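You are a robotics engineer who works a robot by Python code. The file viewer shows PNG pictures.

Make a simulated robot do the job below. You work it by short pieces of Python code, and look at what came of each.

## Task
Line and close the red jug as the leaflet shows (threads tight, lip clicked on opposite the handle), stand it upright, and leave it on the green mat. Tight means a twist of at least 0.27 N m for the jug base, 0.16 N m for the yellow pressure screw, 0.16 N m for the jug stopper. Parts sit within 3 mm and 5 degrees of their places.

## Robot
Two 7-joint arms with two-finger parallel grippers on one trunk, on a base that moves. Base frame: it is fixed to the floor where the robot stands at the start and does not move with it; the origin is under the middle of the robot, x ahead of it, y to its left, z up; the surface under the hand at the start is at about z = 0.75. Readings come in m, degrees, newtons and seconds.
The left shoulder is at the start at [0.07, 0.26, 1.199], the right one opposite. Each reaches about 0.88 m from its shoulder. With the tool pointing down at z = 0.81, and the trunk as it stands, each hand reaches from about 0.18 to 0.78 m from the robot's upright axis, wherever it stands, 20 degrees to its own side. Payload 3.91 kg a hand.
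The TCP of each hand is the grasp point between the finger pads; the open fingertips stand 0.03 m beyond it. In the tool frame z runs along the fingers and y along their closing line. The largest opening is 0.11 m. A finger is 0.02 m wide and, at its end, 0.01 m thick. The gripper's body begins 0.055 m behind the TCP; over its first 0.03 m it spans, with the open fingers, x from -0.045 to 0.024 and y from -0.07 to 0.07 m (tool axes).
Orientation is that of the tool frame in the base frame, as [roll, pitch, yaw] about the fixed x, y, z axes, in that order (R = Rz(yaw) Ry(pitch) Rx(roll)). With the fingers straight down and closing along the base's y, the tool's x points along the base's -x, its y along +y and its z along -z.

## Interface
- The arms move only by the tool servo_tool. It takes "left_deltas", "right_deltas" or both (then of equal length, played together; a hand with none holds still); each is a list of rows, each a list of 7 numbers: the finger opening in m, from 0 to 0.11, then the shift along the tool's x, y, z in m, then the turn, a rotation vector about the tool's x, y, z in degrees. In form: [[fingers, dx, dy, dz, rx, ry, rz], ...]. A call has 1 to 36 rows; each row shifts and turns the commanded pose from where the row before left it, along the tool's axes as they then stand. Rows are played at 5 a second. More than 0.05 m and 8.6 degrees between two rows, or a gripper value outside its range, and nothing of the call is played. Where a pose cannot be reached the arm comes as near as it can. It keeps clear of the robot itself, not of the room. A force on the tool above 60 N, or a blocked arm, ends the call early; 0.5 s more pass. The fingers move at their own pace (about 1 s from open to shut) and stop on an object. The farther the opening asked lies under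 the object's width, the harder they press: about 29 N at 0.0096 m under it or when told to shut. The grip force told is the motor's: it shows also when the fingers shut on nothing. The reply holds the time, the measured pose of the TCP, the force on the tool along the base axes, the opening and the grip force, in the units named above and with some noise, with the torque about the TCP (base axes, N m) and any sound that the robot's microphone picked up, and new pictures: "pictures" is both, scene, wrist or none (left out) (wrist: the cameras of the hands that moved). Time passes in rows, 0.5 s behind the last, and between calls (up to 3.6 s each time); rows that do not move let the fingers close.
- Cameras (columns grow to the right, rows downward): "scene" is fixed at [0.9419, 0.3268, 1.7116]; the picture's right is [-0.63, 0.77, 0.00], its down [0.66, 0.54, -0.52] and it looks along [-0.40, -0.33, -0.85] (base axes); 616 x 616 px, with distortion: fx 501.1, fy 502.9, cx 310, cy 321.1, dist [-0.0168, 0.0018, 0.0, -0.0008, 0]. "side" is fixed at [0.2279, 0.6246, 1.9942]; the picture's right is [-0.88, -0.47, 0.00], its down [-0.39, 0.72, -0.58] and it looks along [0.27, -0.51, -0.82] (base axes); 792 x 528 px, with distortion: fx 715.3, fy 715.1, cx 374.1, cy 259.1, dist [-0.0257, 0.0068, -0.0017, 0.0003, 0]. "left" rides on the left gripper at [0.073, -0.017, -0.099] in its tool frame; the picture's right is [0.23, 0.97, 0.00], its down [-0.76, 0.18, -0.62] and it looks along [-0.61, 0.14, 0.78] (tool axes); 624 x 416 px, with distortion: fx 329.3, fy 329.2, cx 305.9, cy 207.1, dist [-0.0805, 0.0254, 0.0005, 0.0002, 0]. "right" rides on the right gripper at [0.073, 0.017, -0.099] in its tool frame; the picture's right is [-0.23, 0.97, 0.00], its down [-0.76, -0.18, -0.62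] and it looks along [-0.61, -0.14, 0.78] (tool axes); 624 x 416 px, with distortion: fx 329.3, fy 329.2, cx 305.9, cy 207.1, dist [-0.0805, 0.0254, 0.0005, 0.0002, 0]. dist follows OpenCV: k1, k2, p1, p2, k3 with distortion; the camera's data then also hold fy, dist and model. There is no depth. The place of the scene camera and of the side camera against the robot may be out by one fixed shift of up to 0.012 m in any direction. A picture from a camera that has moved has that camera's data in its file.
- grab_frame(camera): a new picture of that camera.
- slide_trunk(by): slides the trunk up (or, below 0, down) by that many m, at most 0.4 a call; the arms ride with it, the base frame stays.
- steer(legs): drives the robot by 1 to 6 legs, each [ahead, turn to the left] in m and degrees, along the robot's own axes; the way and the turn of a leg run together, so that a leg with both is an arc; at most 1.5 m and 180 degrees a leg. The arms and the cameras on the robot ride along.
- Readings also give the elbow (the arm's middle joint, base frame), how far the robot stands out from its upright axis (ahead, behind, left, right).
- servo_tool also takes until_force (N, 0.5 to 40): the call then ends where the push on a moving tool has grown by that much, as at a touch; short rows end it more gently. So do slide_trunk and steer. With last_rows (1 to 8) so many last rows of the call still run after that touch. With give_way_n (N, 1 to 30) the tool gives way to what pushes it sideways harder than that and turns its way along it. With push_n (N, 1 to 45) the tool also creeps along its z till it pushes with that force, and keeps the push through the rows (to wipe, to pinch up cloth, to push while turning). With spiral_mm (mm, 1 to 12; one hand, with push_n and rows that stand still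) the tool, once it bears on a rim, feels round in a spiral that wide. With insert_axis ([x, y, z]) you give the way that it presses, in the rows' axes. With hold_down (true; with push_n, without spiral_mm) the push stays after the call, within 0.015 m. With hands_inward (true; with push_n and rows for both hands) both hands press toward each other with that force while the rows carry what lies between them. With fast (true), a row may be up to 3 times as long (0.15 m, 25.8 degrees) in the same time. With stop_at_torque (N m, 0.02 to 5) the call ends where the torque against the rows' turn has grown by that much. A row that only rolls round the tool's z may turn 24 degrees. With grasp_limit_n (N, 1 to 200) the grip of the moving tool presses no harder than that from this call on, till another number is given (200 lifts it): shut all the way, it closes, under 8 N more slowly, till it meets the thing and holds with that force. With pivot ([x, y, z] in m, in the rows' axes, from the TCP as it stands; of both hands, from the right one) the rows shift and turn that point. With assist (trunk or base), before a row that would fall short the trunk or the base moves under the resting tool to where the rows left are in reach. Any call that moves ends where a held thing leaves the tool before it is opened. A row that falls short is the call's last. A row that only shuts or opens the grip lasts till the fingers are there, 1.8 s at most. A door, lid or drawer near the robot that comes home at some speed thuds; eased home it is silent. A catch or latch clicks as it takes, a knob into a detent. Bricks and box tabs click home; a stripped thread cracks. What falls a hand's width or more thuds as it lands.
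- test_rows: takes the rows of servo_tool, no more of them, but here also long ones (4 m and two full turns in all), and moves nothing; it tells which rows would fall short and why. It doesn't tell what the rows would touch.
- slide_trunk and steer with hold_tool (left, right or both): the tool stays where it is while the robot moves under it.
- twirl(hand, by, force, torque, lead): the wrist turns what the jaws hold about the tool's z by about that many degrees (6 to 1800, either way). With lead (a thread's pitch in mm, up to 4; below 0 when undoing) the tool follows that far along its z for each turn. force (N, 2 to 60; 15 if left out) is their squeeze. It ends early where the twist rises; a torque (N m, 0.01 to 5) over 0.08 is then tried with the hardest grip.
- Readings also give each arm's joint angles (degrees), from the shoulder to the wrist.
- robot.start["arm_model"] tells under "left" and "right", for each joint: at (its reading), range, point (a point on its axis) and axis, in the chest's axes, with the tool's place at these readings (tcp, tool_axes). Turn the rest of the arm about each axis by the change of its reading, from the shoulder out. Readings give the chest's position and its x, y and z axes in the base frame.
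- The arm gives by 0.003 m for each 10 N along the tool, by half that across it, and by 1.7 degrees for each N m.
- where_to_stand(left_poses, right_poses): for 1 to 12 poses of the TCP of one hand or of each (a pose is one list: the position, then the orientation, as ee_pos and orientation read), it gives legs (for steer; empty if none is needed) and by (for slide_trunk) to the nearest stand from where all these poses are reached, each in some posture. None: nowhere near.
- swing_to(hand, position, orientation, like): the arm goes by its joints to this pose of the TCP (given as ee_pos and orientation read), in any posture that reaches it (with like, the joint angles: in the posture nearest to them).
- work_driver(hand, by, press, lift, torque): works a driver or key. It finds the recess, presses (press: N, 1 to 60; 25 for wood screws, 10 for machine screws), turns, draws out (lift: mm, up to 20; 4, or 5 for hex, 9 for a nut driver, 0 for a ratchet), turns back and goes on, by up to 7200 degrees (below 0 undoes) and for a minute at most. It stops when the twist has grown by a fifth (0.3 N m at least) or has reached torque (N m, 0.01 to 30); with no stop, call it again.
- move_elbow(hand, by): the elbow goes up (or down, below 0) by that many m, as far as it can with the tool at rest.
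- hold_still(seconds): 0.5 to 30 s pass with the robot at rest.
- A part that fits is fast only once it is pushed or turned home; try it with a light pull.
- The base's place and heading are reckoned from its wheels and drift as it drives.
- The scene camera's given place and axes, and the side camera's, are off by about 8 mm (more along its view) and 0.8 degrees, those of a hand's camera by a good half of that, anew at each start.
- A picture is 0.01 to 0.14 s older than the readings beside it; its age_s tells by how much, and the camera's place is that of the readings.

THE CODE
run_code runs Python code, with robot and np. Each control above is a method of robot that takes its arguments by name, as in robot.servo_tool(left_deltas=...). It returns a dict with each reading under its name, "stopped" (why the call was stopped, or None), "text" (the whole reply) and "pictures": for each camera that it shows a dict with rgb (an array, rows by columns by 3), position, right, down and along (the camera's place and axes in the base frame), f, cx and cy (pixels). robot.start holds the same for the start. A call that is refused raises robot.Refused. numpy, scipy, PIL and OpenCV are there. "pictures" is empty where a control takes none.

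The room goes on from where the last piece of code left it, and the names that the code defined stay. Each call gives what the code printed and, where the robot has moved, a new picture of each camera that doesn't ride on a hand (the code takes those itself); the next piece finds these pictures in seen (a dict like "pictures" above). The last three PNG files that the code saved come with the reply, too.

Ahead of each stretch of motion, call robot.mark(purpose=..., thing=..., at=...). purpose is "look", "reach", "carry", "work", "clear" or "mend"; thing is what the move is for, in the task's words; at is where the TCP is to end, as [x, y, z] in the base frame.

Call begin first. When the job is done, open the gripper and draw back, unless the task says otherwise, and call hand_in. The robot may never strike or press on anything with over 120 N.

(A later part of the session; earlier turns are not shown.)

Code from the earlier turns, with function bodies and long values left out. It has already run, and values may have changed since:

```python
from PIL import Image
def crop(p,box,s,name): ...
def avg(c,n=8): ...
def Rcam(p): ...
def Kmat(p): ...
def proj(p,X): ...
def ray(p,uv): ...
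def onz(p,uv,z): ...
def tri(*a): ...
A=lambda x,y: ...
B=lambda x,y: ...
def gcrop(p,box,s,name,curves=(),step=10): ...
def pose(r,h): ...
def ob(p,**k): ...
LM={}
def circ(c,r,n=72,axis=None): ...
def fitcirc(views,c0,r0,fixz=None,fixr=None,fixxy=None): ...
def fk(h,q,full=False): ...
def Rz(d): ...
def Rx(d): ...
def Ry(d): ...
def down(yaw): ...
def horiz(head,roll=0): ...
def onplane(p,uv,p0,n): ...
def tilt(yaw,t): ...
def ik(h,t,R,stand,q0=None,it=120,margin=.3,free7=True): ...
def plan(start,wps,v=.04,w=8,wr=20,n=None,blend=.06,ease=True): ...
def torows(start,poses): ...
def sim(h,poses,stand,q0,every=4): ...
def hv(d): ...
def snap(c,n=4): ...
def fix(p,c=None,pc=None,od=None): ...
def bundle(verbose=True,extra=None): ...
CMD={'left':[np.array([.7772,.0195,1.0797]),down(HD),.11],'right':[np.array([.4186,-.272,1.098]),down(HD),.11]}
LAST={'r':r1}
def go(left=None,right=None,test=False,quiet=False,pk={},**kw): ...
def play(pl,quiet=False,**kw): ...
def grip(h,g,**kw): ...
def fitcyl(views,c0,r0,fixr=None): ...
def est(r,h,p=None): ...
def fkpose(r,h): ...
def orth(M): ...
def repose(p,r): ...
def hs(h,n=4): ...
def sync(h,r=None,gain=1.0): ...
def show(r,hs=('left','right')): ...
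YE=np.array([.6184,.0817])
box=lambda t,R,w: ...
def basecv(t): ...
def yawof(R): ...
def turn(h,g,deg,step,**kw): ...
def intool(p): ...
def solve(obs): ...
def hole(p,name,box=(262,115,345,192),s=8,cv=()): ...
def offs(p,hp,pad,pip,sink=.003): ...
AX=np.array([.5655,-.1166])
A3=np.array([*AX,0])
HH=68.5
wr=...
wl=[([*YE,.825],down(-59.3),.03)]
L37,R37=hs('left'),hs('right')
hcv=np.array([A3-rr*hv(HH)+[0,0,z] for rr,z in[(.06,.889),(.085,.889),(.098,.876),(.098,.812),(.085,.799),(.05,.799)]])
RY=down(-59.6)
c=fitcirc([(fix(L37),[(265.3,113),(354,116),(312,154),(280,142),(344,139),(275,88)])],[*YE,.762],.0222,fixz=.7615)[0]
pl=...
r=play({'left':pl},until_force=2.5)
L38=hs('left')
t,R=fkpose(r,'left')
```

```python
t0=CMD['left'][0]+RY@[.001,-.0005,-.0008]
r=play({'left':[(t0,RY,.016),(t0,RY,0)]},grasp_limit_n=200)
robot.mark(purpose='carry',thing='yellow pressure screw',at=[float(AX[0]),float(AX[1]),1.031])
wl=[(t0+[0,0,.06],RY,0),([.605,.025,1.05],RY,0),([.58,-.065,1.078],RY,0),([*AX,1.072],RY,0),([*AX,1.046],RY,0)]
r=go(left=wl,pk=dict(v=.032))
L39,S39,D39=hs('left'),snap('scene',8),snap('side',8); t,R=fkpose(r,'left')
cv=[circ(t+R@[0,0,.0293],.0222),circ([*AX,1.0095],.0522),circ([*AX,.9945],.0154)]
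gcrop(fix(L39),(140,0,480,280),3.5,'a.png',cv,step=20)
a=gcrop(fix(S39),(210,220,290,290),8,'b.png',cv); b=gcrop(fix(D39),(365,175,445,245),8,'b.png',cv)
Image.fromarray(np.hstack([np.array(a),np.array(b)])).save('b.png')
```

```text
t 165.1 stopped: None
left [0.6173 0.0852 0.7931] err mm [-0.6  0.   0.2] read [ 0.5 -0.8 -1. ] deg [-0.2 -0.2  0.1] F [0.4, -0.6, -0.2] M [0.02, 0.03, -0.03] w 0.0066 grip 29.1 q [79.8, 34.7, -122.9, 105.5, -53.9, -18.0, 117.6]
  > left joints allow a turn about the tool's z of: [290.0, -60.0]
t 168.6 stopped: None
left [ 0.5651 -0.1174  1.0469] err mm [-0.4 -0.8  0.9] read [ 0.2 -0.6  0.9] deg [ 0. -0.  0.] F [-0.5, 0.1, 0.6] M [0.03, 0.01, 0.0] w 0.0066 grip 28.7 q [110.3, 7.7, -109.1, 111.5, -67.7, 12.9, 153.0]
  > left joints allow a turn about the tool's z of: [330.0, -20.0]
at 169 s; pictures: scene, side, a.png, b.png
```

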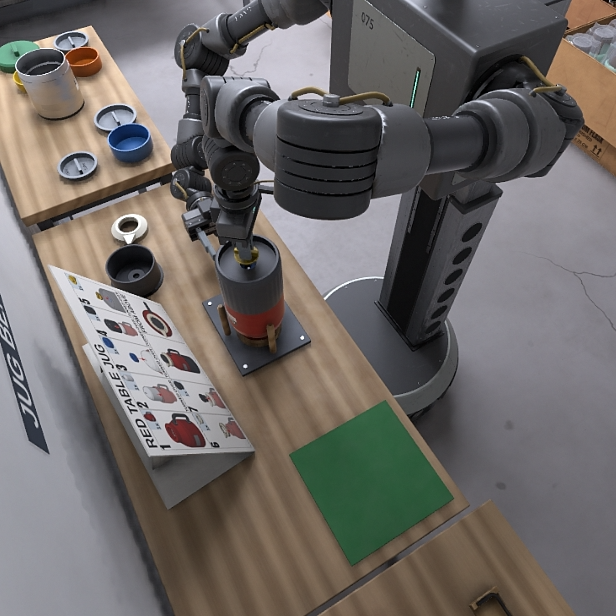

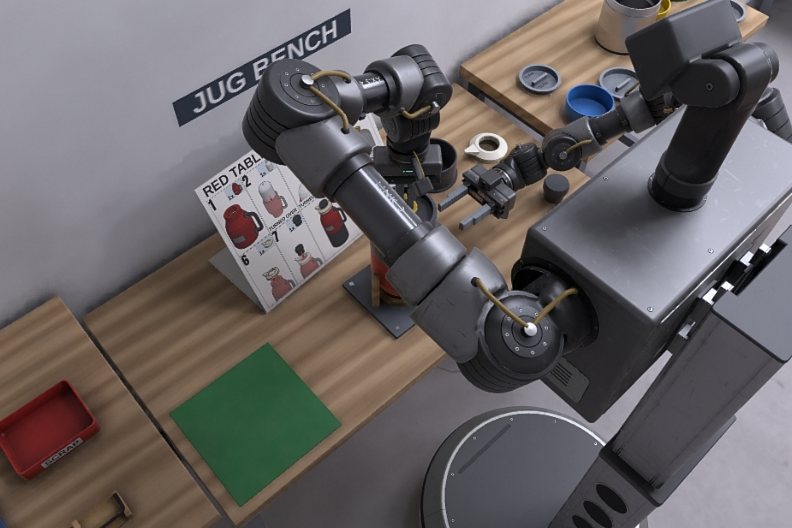

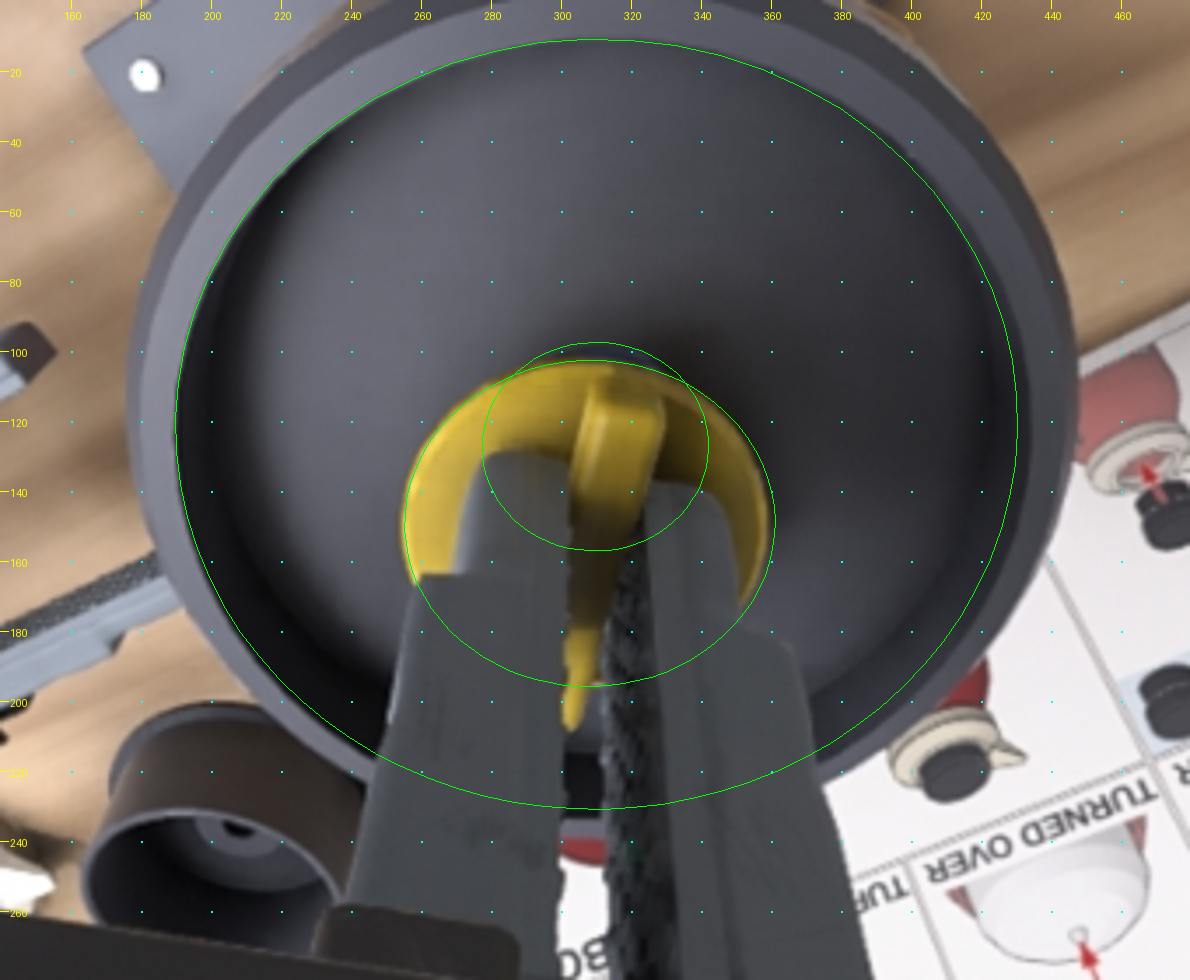

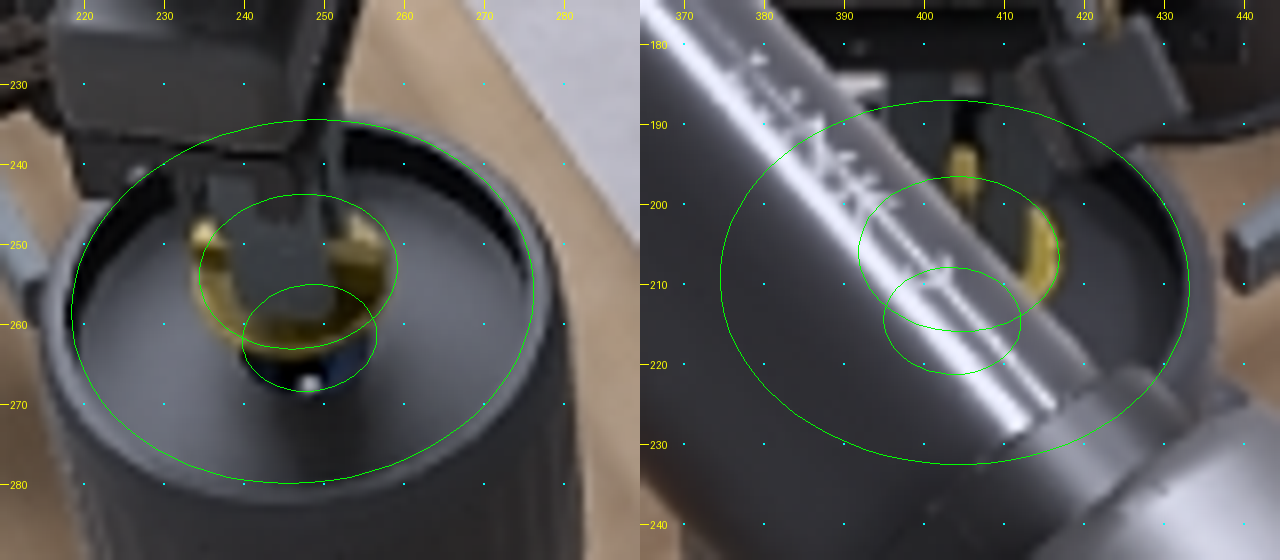

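```python
c=fitcirc([(fix(L39),[(189.5,120),(434.5,122),(309,10.5),(306,233),(240,32),(232,207),(390,208)])],[*AX,1.0095],.0522,fixr=.0527)[0]; print(c,R.T@(c[:3]-t))
sync('left'); t1=CMD['left'][0]+RY@[.0015,.0019,0]
pl=[(np.r_[t1[:2],z],RY,0) for z in [1.044,1.041,1.039,1.037,1.035,1.033,1.031,1.029,1.027]]
r=play({'left':pl},until_force=3)
L40=hs('left'); t,R=fkpose(r,'left')
gcrop(fix(L40),(140,0,480,280),3.5,'a.png',[circ(t+R@[0,0,.0293],.0222),circ([*t[:2],1.0105],.0527)],step=20)
```

```text
[ 0.5662 -0.1161  1.011   0.0527] [0.0005 0.0017 0.0359]
t 170.4 stopped: stopped in row 7 (left hand): the force on the tool changed by as much as was asked; the commanded pose now lies on the row's line, as far along as the tool got
left [ 0.5666 -0.1154  1.0348] err mm [ 0.5 -0.3  7.8] read [ 0.3 -0.5  7. ] deg [ 0.1 -0.   0.1] F [-0.2, -0.6, 0.6] M [0.02, -0.01, 0.02] w 0.0066 grip 29.1 q [108.9, 7.8, -109.9, 111.3, -67.4, 11.4, 152.6]
  > left joints allow a turn about the tool's z of: [330.0, -20.0]
  > stopped in row 7 (left hand): the force on the tool changed by as much as was asked; the commanded pose now lies on the row's line, as far along as the tool got
at 170 s; pictures: scene, side, a.png
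```

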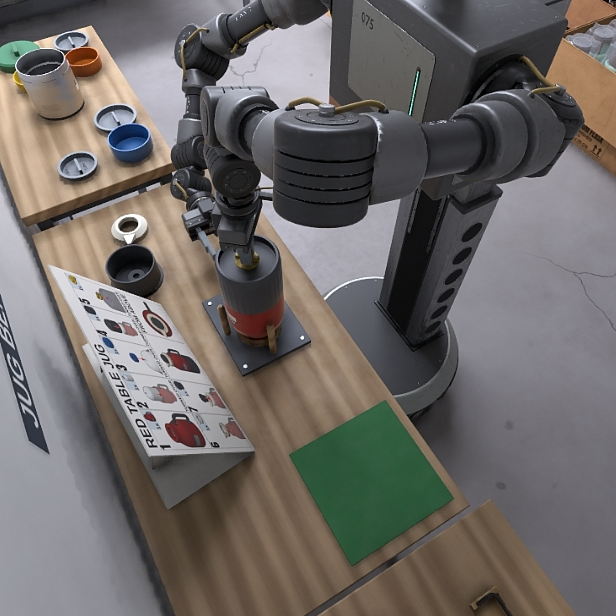

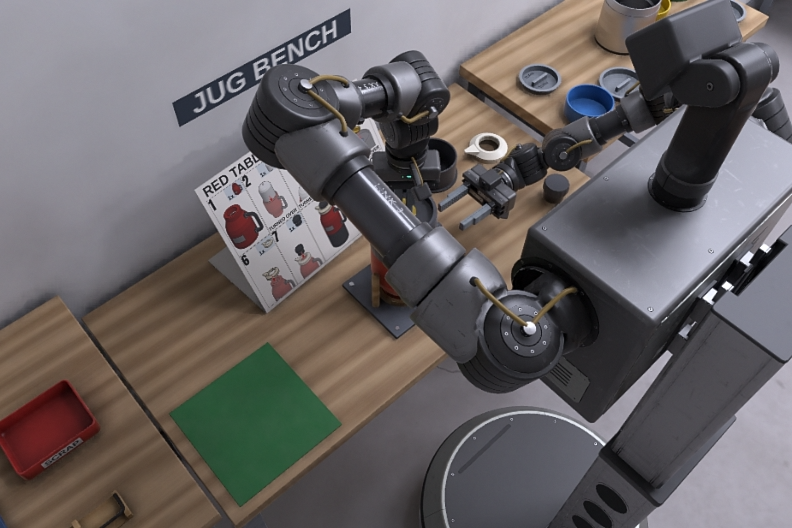

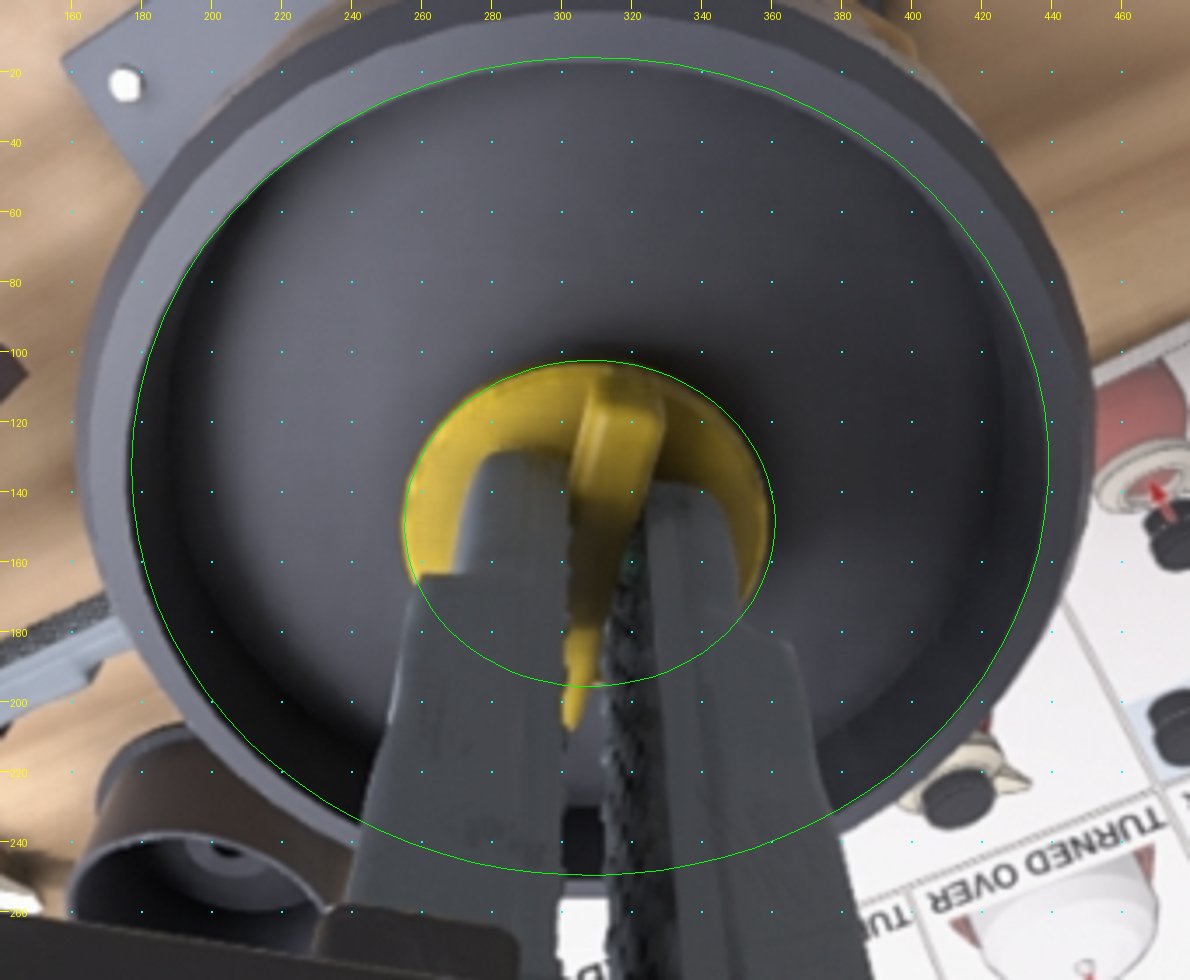

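```python
robot.mark(purpose='work',thing='yellow pressure screw',at=[.5665,-.1158,1.029])
r=turn('left',0,312,12,push_n=4,stop_at_torque=.1)
L41=hs('left'); t,R=fkpose(r,'left')
gcrop(fix(L41),(140,0,480,280),3.5,'a.png',[circ(t+R@[0,0,.0293],.0222),circ([*t[:2],1.0105],.0527)],step=20)
```

```text
t 176.2 stopped: None
left [ 0.5661 -0.1152  1.0324] err mm [-0.5  0.2 -2.2] read [ 0.4  0.7 -3.4] deg [-0.1  0.2  0. ] F [-0.8, -2.1, 3.2] M [-0.05, 0.03, 0.01] w 0.0066 grip 28.7 q [119.7, 2.4, -126.6, 112.9, -47.1, 15.2, -155.6]
  > left joints allow a turn about the tool's z of: [20.0, -330.0]
yaw -11.770877210352193
at 176 s; pictures: scene, side, a.png
```

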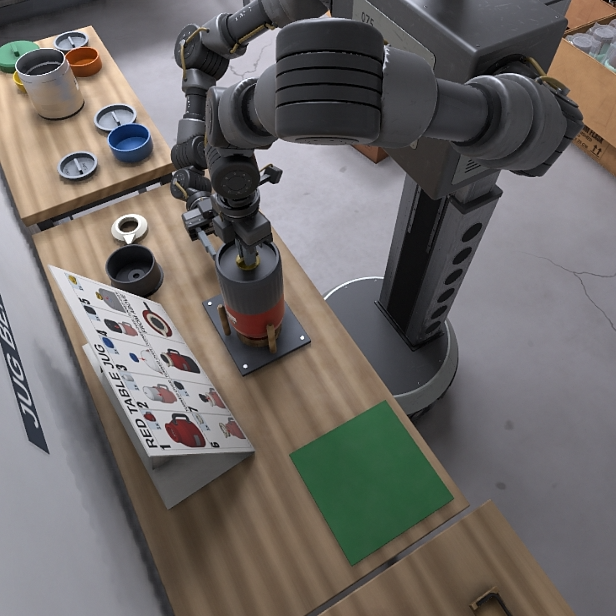

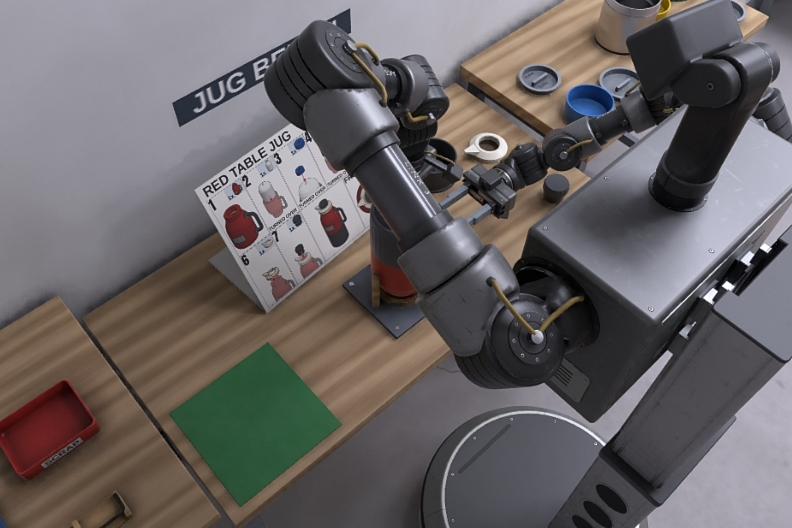

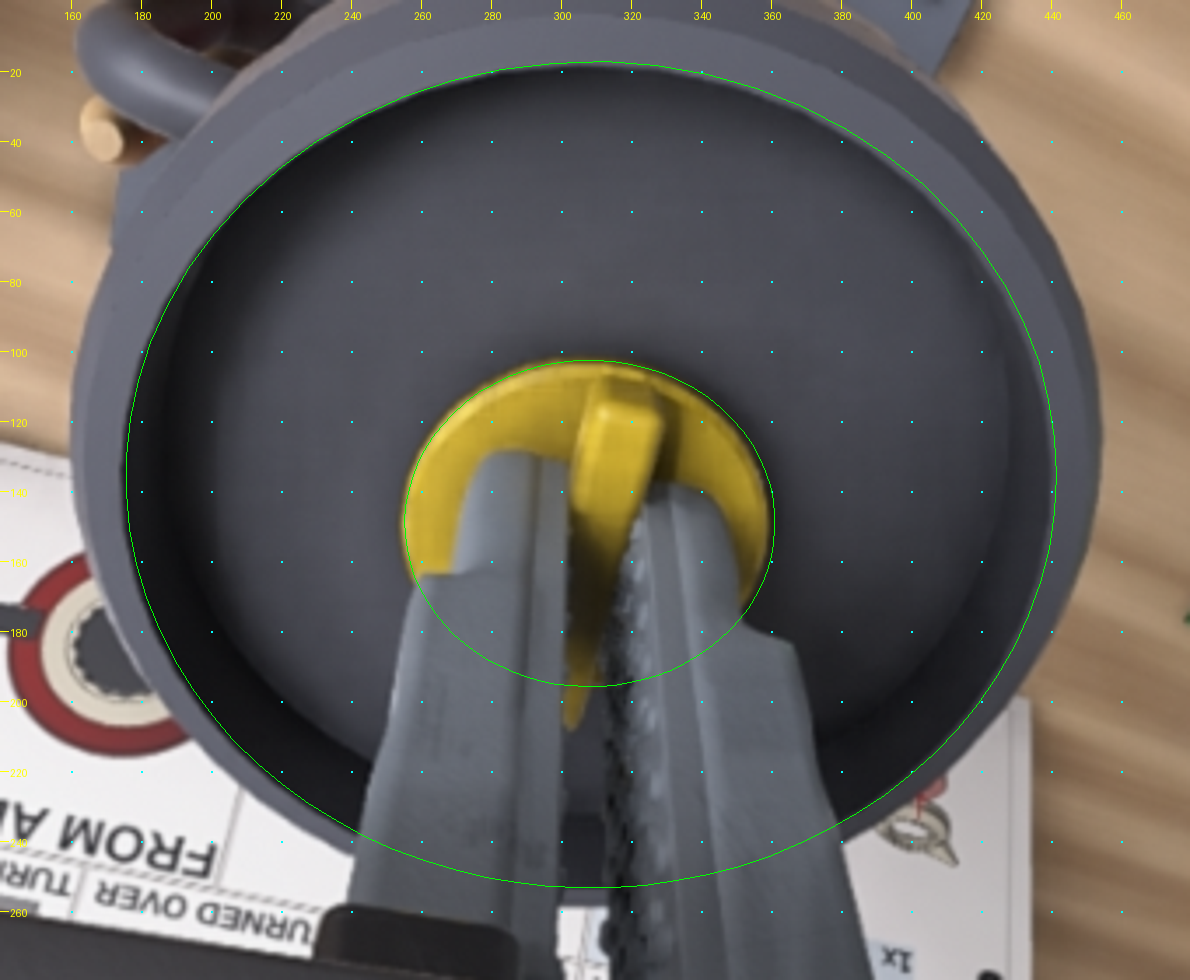

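```python
rows=[[.056,0,0,-.001,0,0,0],[.056,0,0,0,0,0,0],[.056,0,0,0,0,0,0],[.056,0,0,0,0,0,0]]
r=robot.servo_tool(left_deltas=[[0,0,0,-.001,0,0,0],[.056,0,0,0,0,0,0]]); print(r['left_width'])
r=robot.servo_tool(left_deltas=[[.056,0,0,0,0,0,-22.5]]*12); LAST['r']=r; sync('left'); CMD['left'][2]=.056; show(r,('left',))
L42=hs('left')
r=grip('left',0)
L43=hs('left')
r=turn('left',0,270,7.5,push_n=4,stop_at_torque=.09)
L44=hs('left')
Image.fromarray(np.hstack([p['rgb'][70:230,210:410] for p in (L42,L43,L44)])).resize((1500,400),Image.BICUBIC).save('a.png')
```

```text
0.056
t 180.1 stopped: None
left [ 0.5676 -0.1131  1.0318] err mm [ 0.1  0.3 -0.1] read [-0.4 -1.3  0.6] deg [-0. -0.  0.] F [0.5, 0.1, 0.2] M [-0.02, 0.01, -0.01] w 0.056 grip 0.0 q [108.0, 8.1, -109.0, 111.5, -68.5, 10.5, 110.8]
  > left joints allow a turn about the tool's z of: [290.0, -60.0]
t 181.6 stopped: None
left [ 0.5674 -0.1132  1.031 ] err mm [-0.   0.3 -0.9] read [-0.5 -1.7  0.4] deg [-0.3  0.4  0. ] F [1.3, -0.9, 0.5] M [-0.07, 0.0, 0.0] w 0.0428 grip 28.8 q [107.8, 8.4, -108.9, 111.5, -68.3, 10.6, 110.6]
  > left_mean force: [0.62, -0.35, -0.22]
  > right_mean force: [-0.02, 0.14, 0.0]
  > left joints allow a turn about the tool's z of: [290.0, -60.0]
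t 189.2 stopped: None
left [ 0.566  -0.1134  1.0295] err mm [-1.5  0.1 -2.4] read [-1.3 -1.1 -1.2] deg [-0.2 -0.1 -0. ] F [0.7, -1.1, 2.5] M [-0.02, -0.08, 0.02] w 0.0428 grip 29.0 q [117.5, 3.6, -123.6, 113.0, -50.9, 13.8, -155.9]
  > left joints allow a turn about the tool's z of: [20.0, -330.0]
yaw -11.563299036658755
at 189 s; pictures: scene, side, a.png
```

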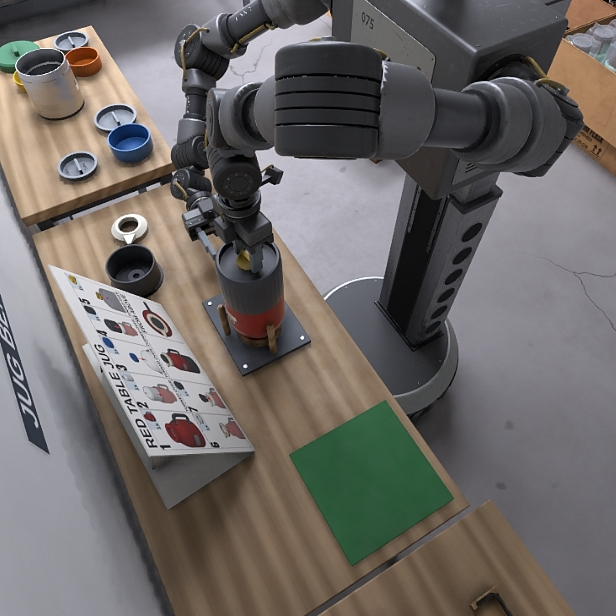

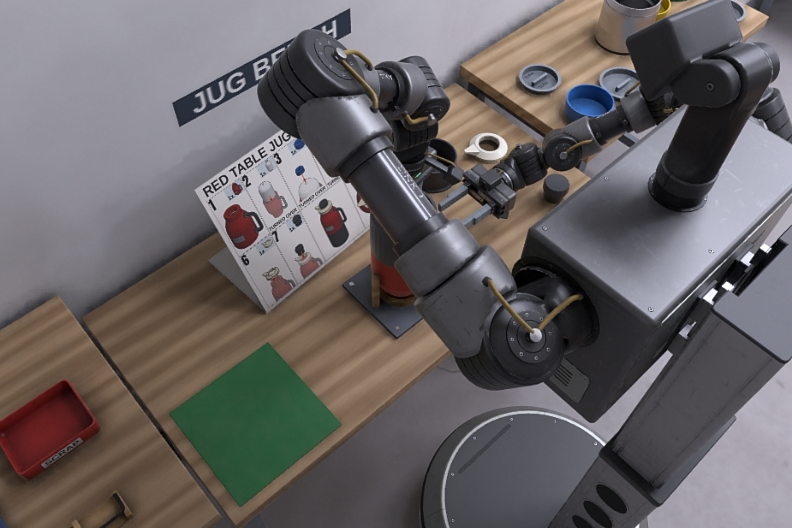

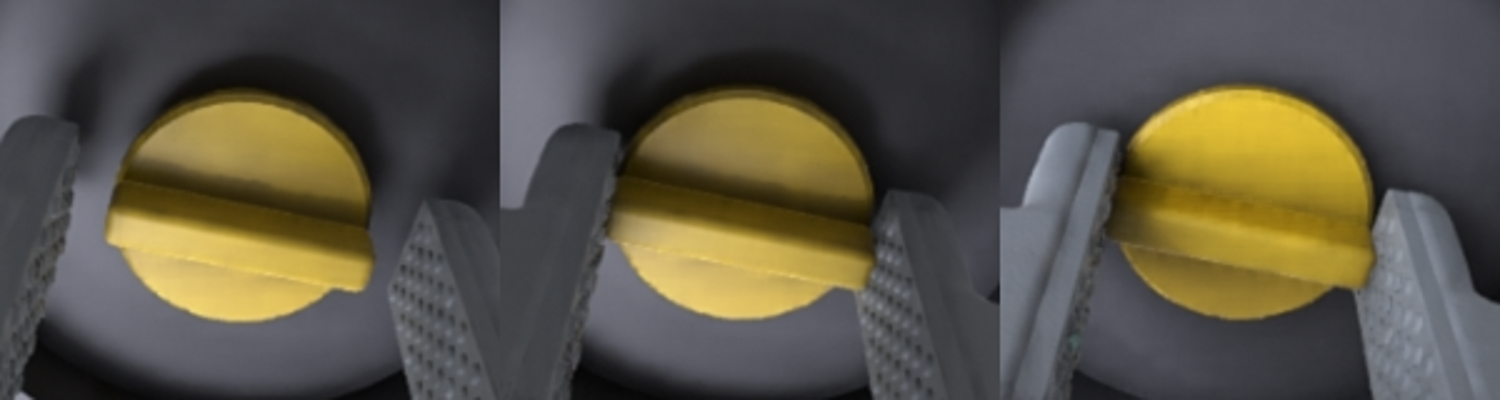

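```python
d=CMD['left'][1].T@[-.0006,-.0012,.0018]
r=robot.servo_tool(left_deltas=[[0,*map(float,d),0,0,0],[.056,0,0,0,0,0,0]]); print(r['left_width'])
r=robot.servo_tool(left_deltas=[[.056,0,0,0,0,0,-22.5]]*12); LAST['r']=r; sync('left'); CMD['left'][2]=.056; show(r,('left',))
L42=hs('left')
r=grip('left',0)
L43=hs('left')
if r['left_width']<.012:
    r=turn('left',0,216,6,push_n=3,stop_at_torque=.09)
L44=hs('left')
Image.fromarray(np.hstack([p['rgb'][70:230,210:410] for p in (L42,L43,L44)])).resize((1500,400),Image.BICUBIC).save('a.png')
```

```text
0.0559
t 193.9 stopped: None
left [ 0.5668 -0.1148  1.0288] err mm [ 0.  -0.  -0.2] read [-0.1  0.1  0.6] deg [-0.1 -0.  -0. ] F [-0.3, 0.9, 0.2] M [0.0, -0.01, 0.03] w 0.0559 grip 0.1 q [107.6, 7.9, -109.1, 111.2, -68.3, 10.3, 110.6]
  > left joints allow a turn about the tool's z of: [290.0, -60.0]
t 195.0 stopped: None
left [ 0.5671 -0.1146  1.0283] err mm [ 0.4  0.1 -0.6] read [ 0.2 -0.3  0.6] deg [ 0.  -0.   0.1] F [1.5, -0.8, 1.2] M [0.0, -0.01, -0.01] w 0.0426 grip 28.6 q [107.5, 7.9, -109.1, 111.1, -68.4, 10.3, 110.6]
  > left_mean force: [0.12, -0.15, 0.08]
  > right_mean force: [-0.02, -0.14, 0.06]
  > left joints allow a turn about the tool's z of: [290.0, -60.0]
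at 195 s; pictures: scene, side, a.png
```

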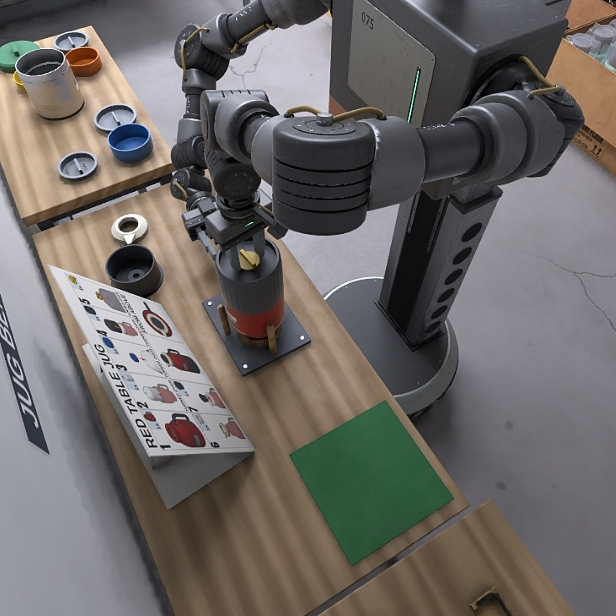

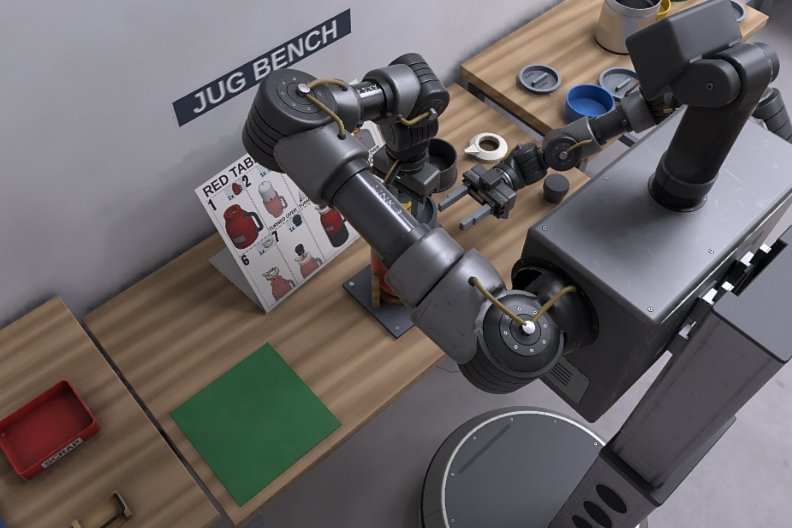

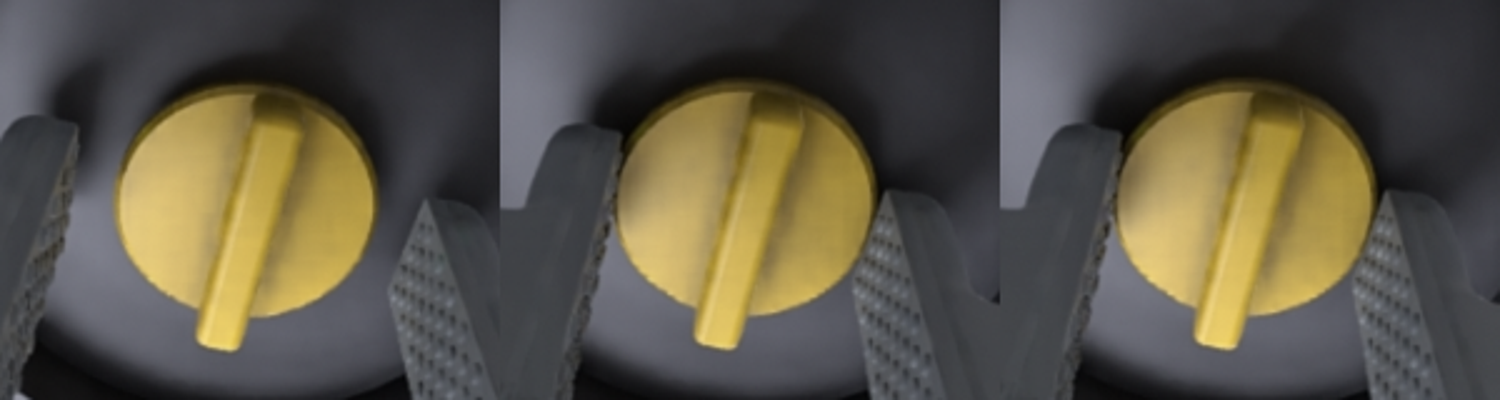

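```python
r=turn('left',0,216,6,push_n=2,stop_at_torque=.09)
L44=hs('left')
Image.fromarray(np.hstack([p['rgb'][70:230,210:410] for p in (L43,L44)])).resize((1200,480),Image.BICUBIC).save('a.png')
```

```text
t 202.6 stopped: None
left [ 0.5672 -0.1144  1.0273] err mm [ 0.4  0.4 -1.6] read [-0.5  0.4 -1.7] deg [ 0.2 -0.1  0. ] F [1.7, 1.6, 0.7] M [-0.02, 0.0, 0.05] w 0.042 grip 27.9 q [115.3, 4.3, -120.8, 112.1, -54.8, 13.4, -102.7]
  > left joints allow a turn about the tool's z of: [70.0, -280.0]
yaw 42.637907432924514
at 203 s; pictures: scene, side, a.png
```

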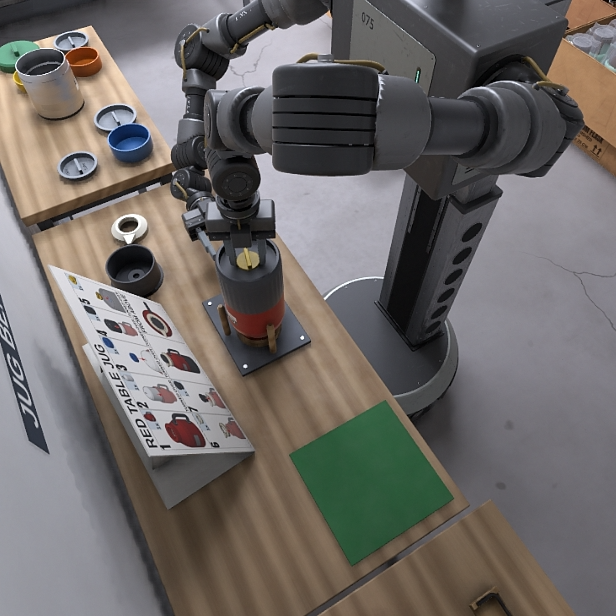

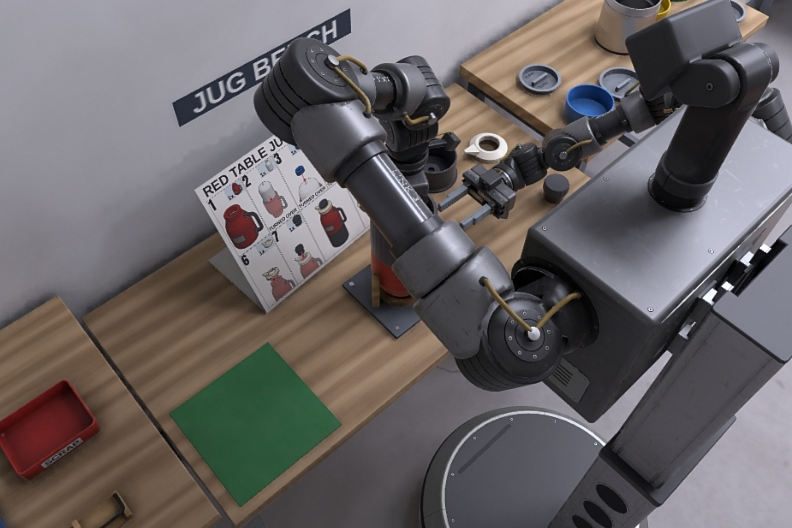

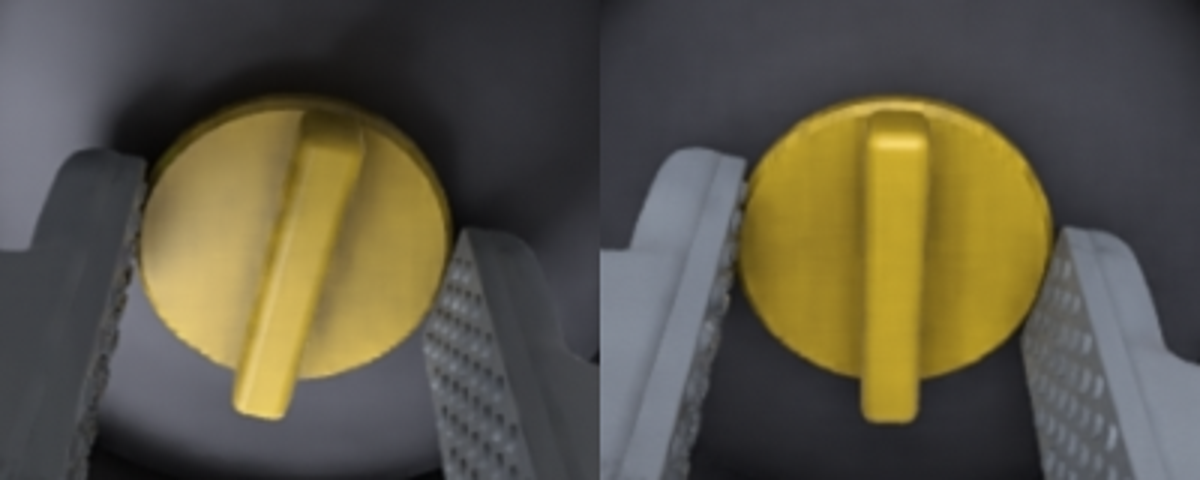

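```python
r=turn('left',0,60,4,push_n=2,stop_at_torque=.09)
L45=hs('left')
Image.fromarray(np.hstack([p['rgb'][70:230,210:410] for p in (L44,L45)])).resize((1200,480),Image.BICUBIC).save('a.png')
```

```text
t 206.0 stopped: None
left [ 0.5673 -0.1144  1.026 ] err mm [ 0.3 -0.  -1.3] read [-0.8 -1.4  0.2] deg [ 0.1 -0.1  0. ] F [1.2, 0.3, 0.9] M [0.0, 0.01, 0.03] w 0.042 grip 28.2 q [117.7, 2.8, -124.8, 112.5, -49.8, 14.0, -161.7]
  > left joints allow a turn about the tool's z of: [10.0, -340.0]
yaw -17.417773964626345
at 206 s; pictures: scene, side, a.png
```

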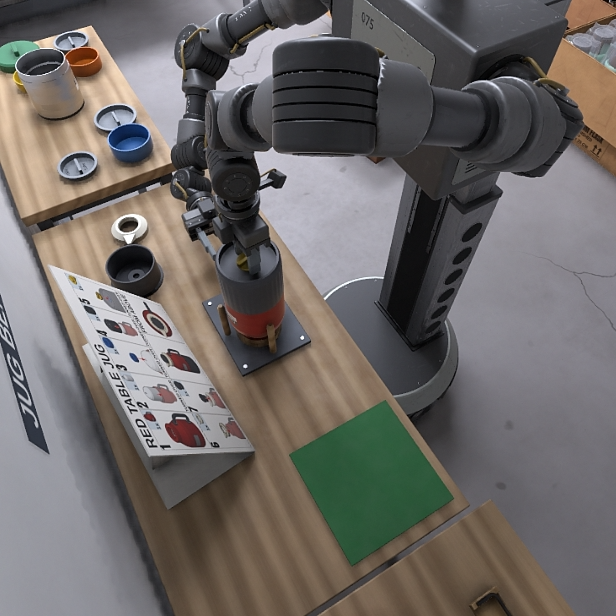

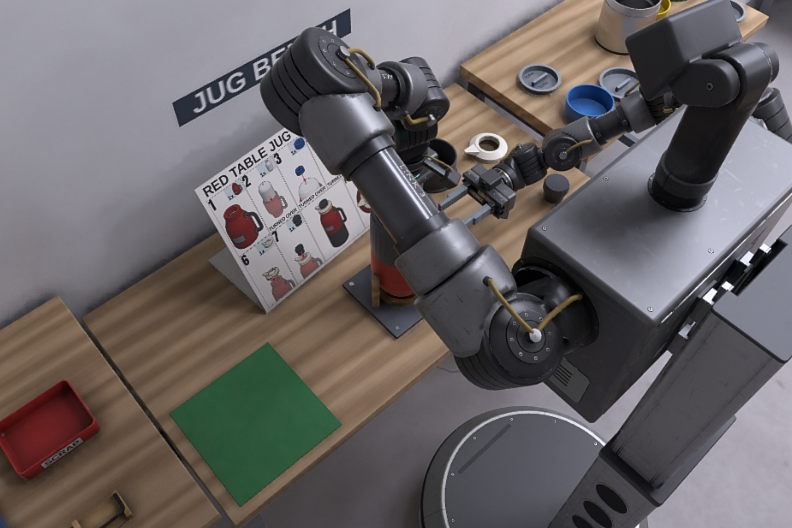

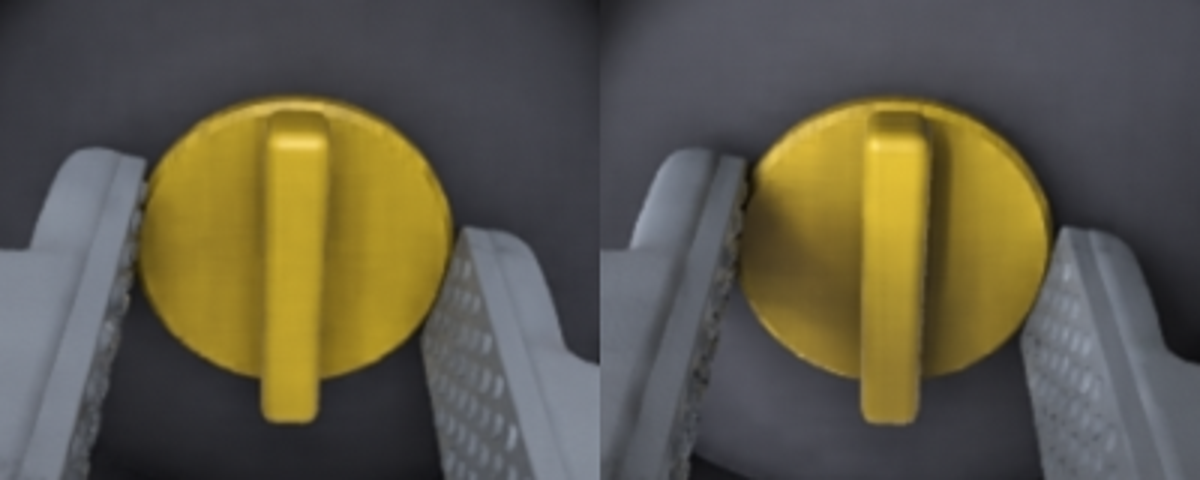

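```python
r=robot.servo_tool(left_deltas=[[.056,0,0,-.0028,0,0,0]]+[[.056,0,0,0,0,0,-23.9]]*8); LAST['r']=r; sync('left'); CMD['left'][2]=.056; show(r,('left',))
r=grip('left',0)
L43=hs('left')
r=turn('left',0,144,4,push_n=2,stop_at_torque=.09)
L44=hs('left')
Image.fromarray(np.hstack([p['rgb'][70:230,210:410] for p in (L43,L44)])).resize((1200,480),Image.BICUBIC).save('a.png')
```

```text
t 208.2 stopped: None
left [ 0.5677 -0.1143  1.0285] err mm [ 0.1  0.4 -0.2] read [-0.6 -1.7  0.9] deg [-0.1 -0.   0. ] F [-0.1, 0.3, 0.1] M [0.01, 0.02, -0.02] w 0.056 grip 0.1 q [107.4, 8.2, -108.9, 111.2, -68.4, 10.2, 25.7]
  > left joints allow a turn about the tool's z of: [200.0, -150.0]
t 209.4 stopped: None
left [ 0.5674 -0.1145  1.0293] err mm [-0.1  0.2  0.6] read [-1.7 -1.5  0.8] deg [ 0.1 -0.1 -0.1] F [0.5, 0.0, 1.6] M [0.02, -0.03, 0.04] w 0.0071 grip 29.4 q [107.5, 8.1, -108.9, 111.1, -68.5, 10.4, 25.6]
  > left_mean force: [0.04, 0.28, 1.29]
  > right_mean force: [-0.11, 0.0, 0.05]
  > left joints allow a turn about the tool's z of: [200.0, -150.0]
t 217.2 stopped: None
left [ 0.5676 -0.1148  1.0287] err mm [ 0.  -0.1 -0.1] read [-0.9 -1.2  1.2] deg [-0.1 -0.1 -0. ] F [0.7, -0.9, 3.8] M [0.01, 0.02, 0.04] w 0.0071 grip 29.1 q [112.9, 5.8, -117.0, 111.8, -59.2, 12.4, -116.4]
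  > left joints allow a turn about the tool's z of: [60.0, -290.0]
yaw 29.99108178321066
at 217 s; pictures: scene, side, a.png
```

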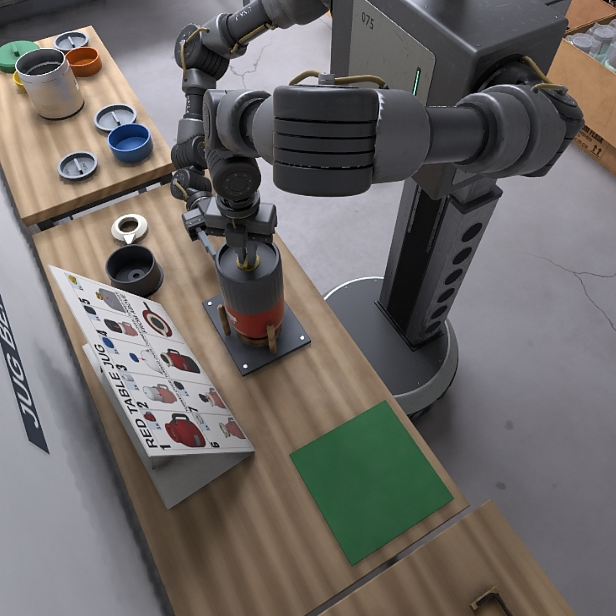

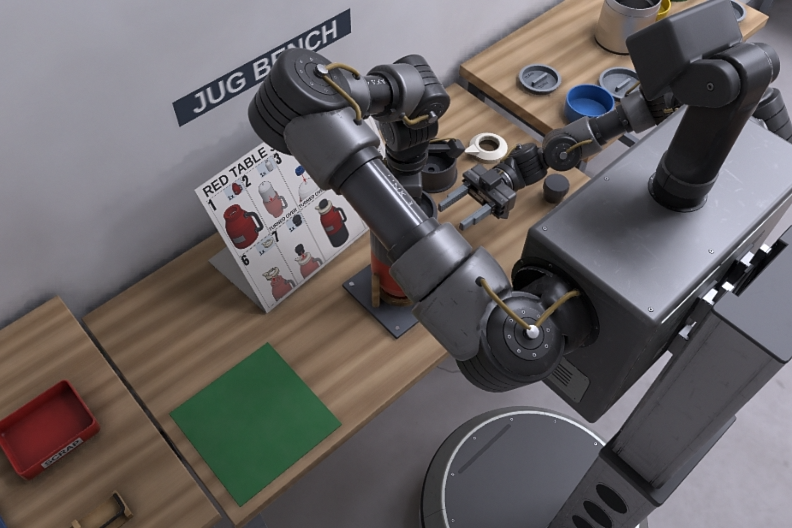

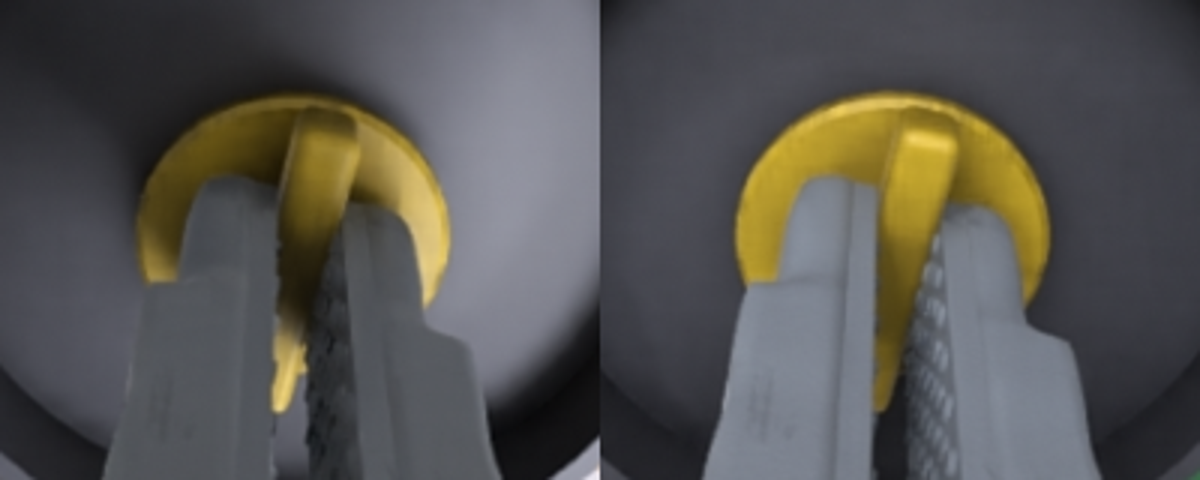

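```python
def rimw(p):
    g=p['rgb'][125:145].astype(float).mean((0,2)); rb=(p['rgb'][125:145,:,0].astype(float)-p['rgb'][125:145,:,2]).mean(0); return g
Image.fromarray(np.vstack([p['rgb'][115:150,140:480] for p in (L40,L41,L43,L44)])).resize((1360,560),Image.BICUBIC).save('b.png')
r=turn('left',0,52,4,push_n=2,stop_at_torque=.09)
```

```text
t 220.2 stopped: None
left [ 0.5673 -0.115   1.0286] err mm [-0.1  0.  -0.4] read [-0.7 -0.9  0.7] deg [-0.1 -0.1 -0. ] F [1.1, 0.9, 3.0] M [0.02, 0.0, 0.04] w 0.0071 grip 28.9 q [115.1, 4.6, -120.3, 112.1, -55.2, 13.2, -167.6]
  > left joints allow a turn about the tool's z of: [10.0, -340.0]
yaw -22.110455625118355
at 220 s; pictures: scene, side, b.png
```

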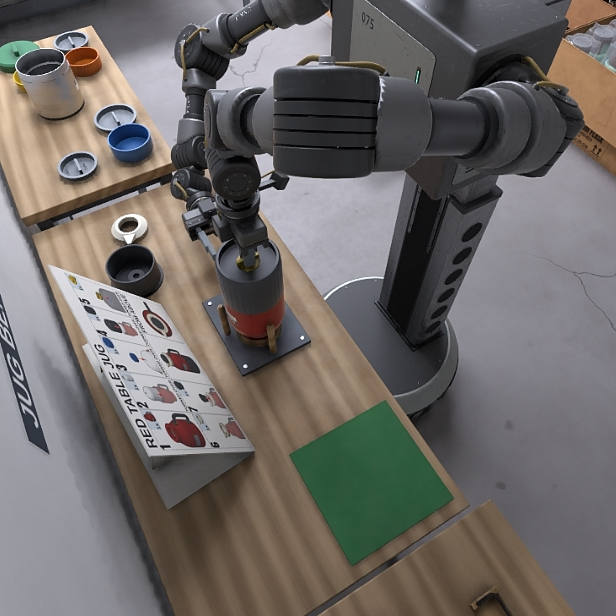

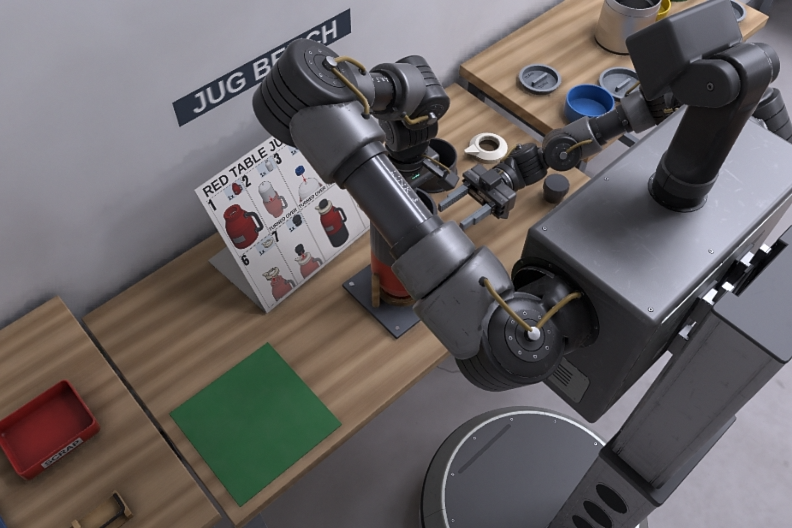

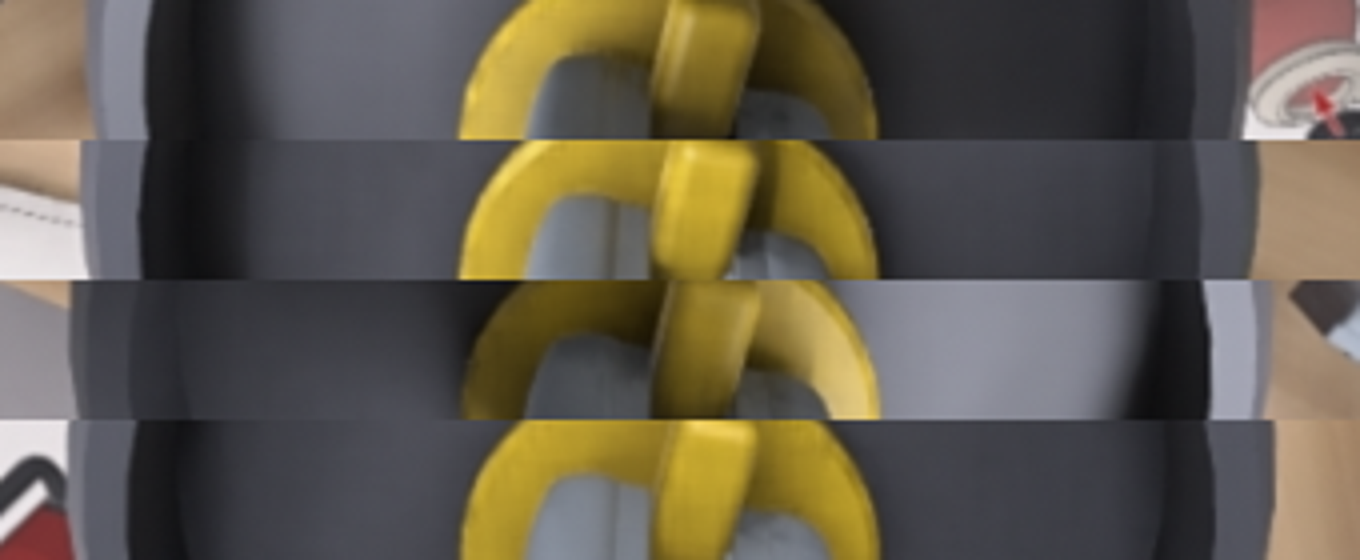

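```python
r=robot.servo_tool(left_deltas=[[0,0,0,-.0012,0,0,0],[.056,0,0,0,0,0,0]]+[[.056,0,0,0,0,0,-22.5]]*8+[[0,0,0,0,0,0,0]]); LAST['r']=r; sync('left'); show(r,('left',))
if r['left_width']<.012: r=turn('left',0,144,4,push_n=2,stop_at_torque=.09)
L45=hs('left')
Image.fromarray(np.hstack([p['rgb'][70:230,210:410] for p in (L44,L45)])).resize((1200,480),Image.BICUBIC).save('a.png')
```

```text
t 224.0 stopped: None
left [ 0.5672 -0.1143  1.0284] err mm [ 0.2  0.3 -0.4] read [-0.6 -1.2  1.4] deg [0. 0. 0.] F [1.1, 1.1, -0.3] M [0.0, -0.01, 0.04] w 0.0071 grip 29.1 q [108.1, 7.9, -109.9, 111.3, -67.3, 10.5, 10.0]
  > left joints allow a turn about the tool's z of: [190.0, -160.0]
t 225.6 stopped: stopped in row 6 (left hand): the torque grew by the amount asked; the commanded pose is now the measured one
left [ 0.5675 -0.1144  1.0287] err mm [ 0.5  0.3 -0. ] read [-0.5 -1.1  1.3] deg [-0.  -0.1  0. ] F [-0.3, -0.8, -0.7] M [0.0, 0.0, -0.09] w 0.0071 grip 28.8 q [108.7, 7.6, -110.7, 111.3, -66.6, 10.8, -6.8]
  > left joints allow a turn about the tool's z of: [170.0, -180.0]
  > stopped in row 6 (left hand): the torque grew by the amount asked; the commanded pose is now the measured one
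yaw 140.984323054892
at 226 s; pictures: scene, side, a.png
```

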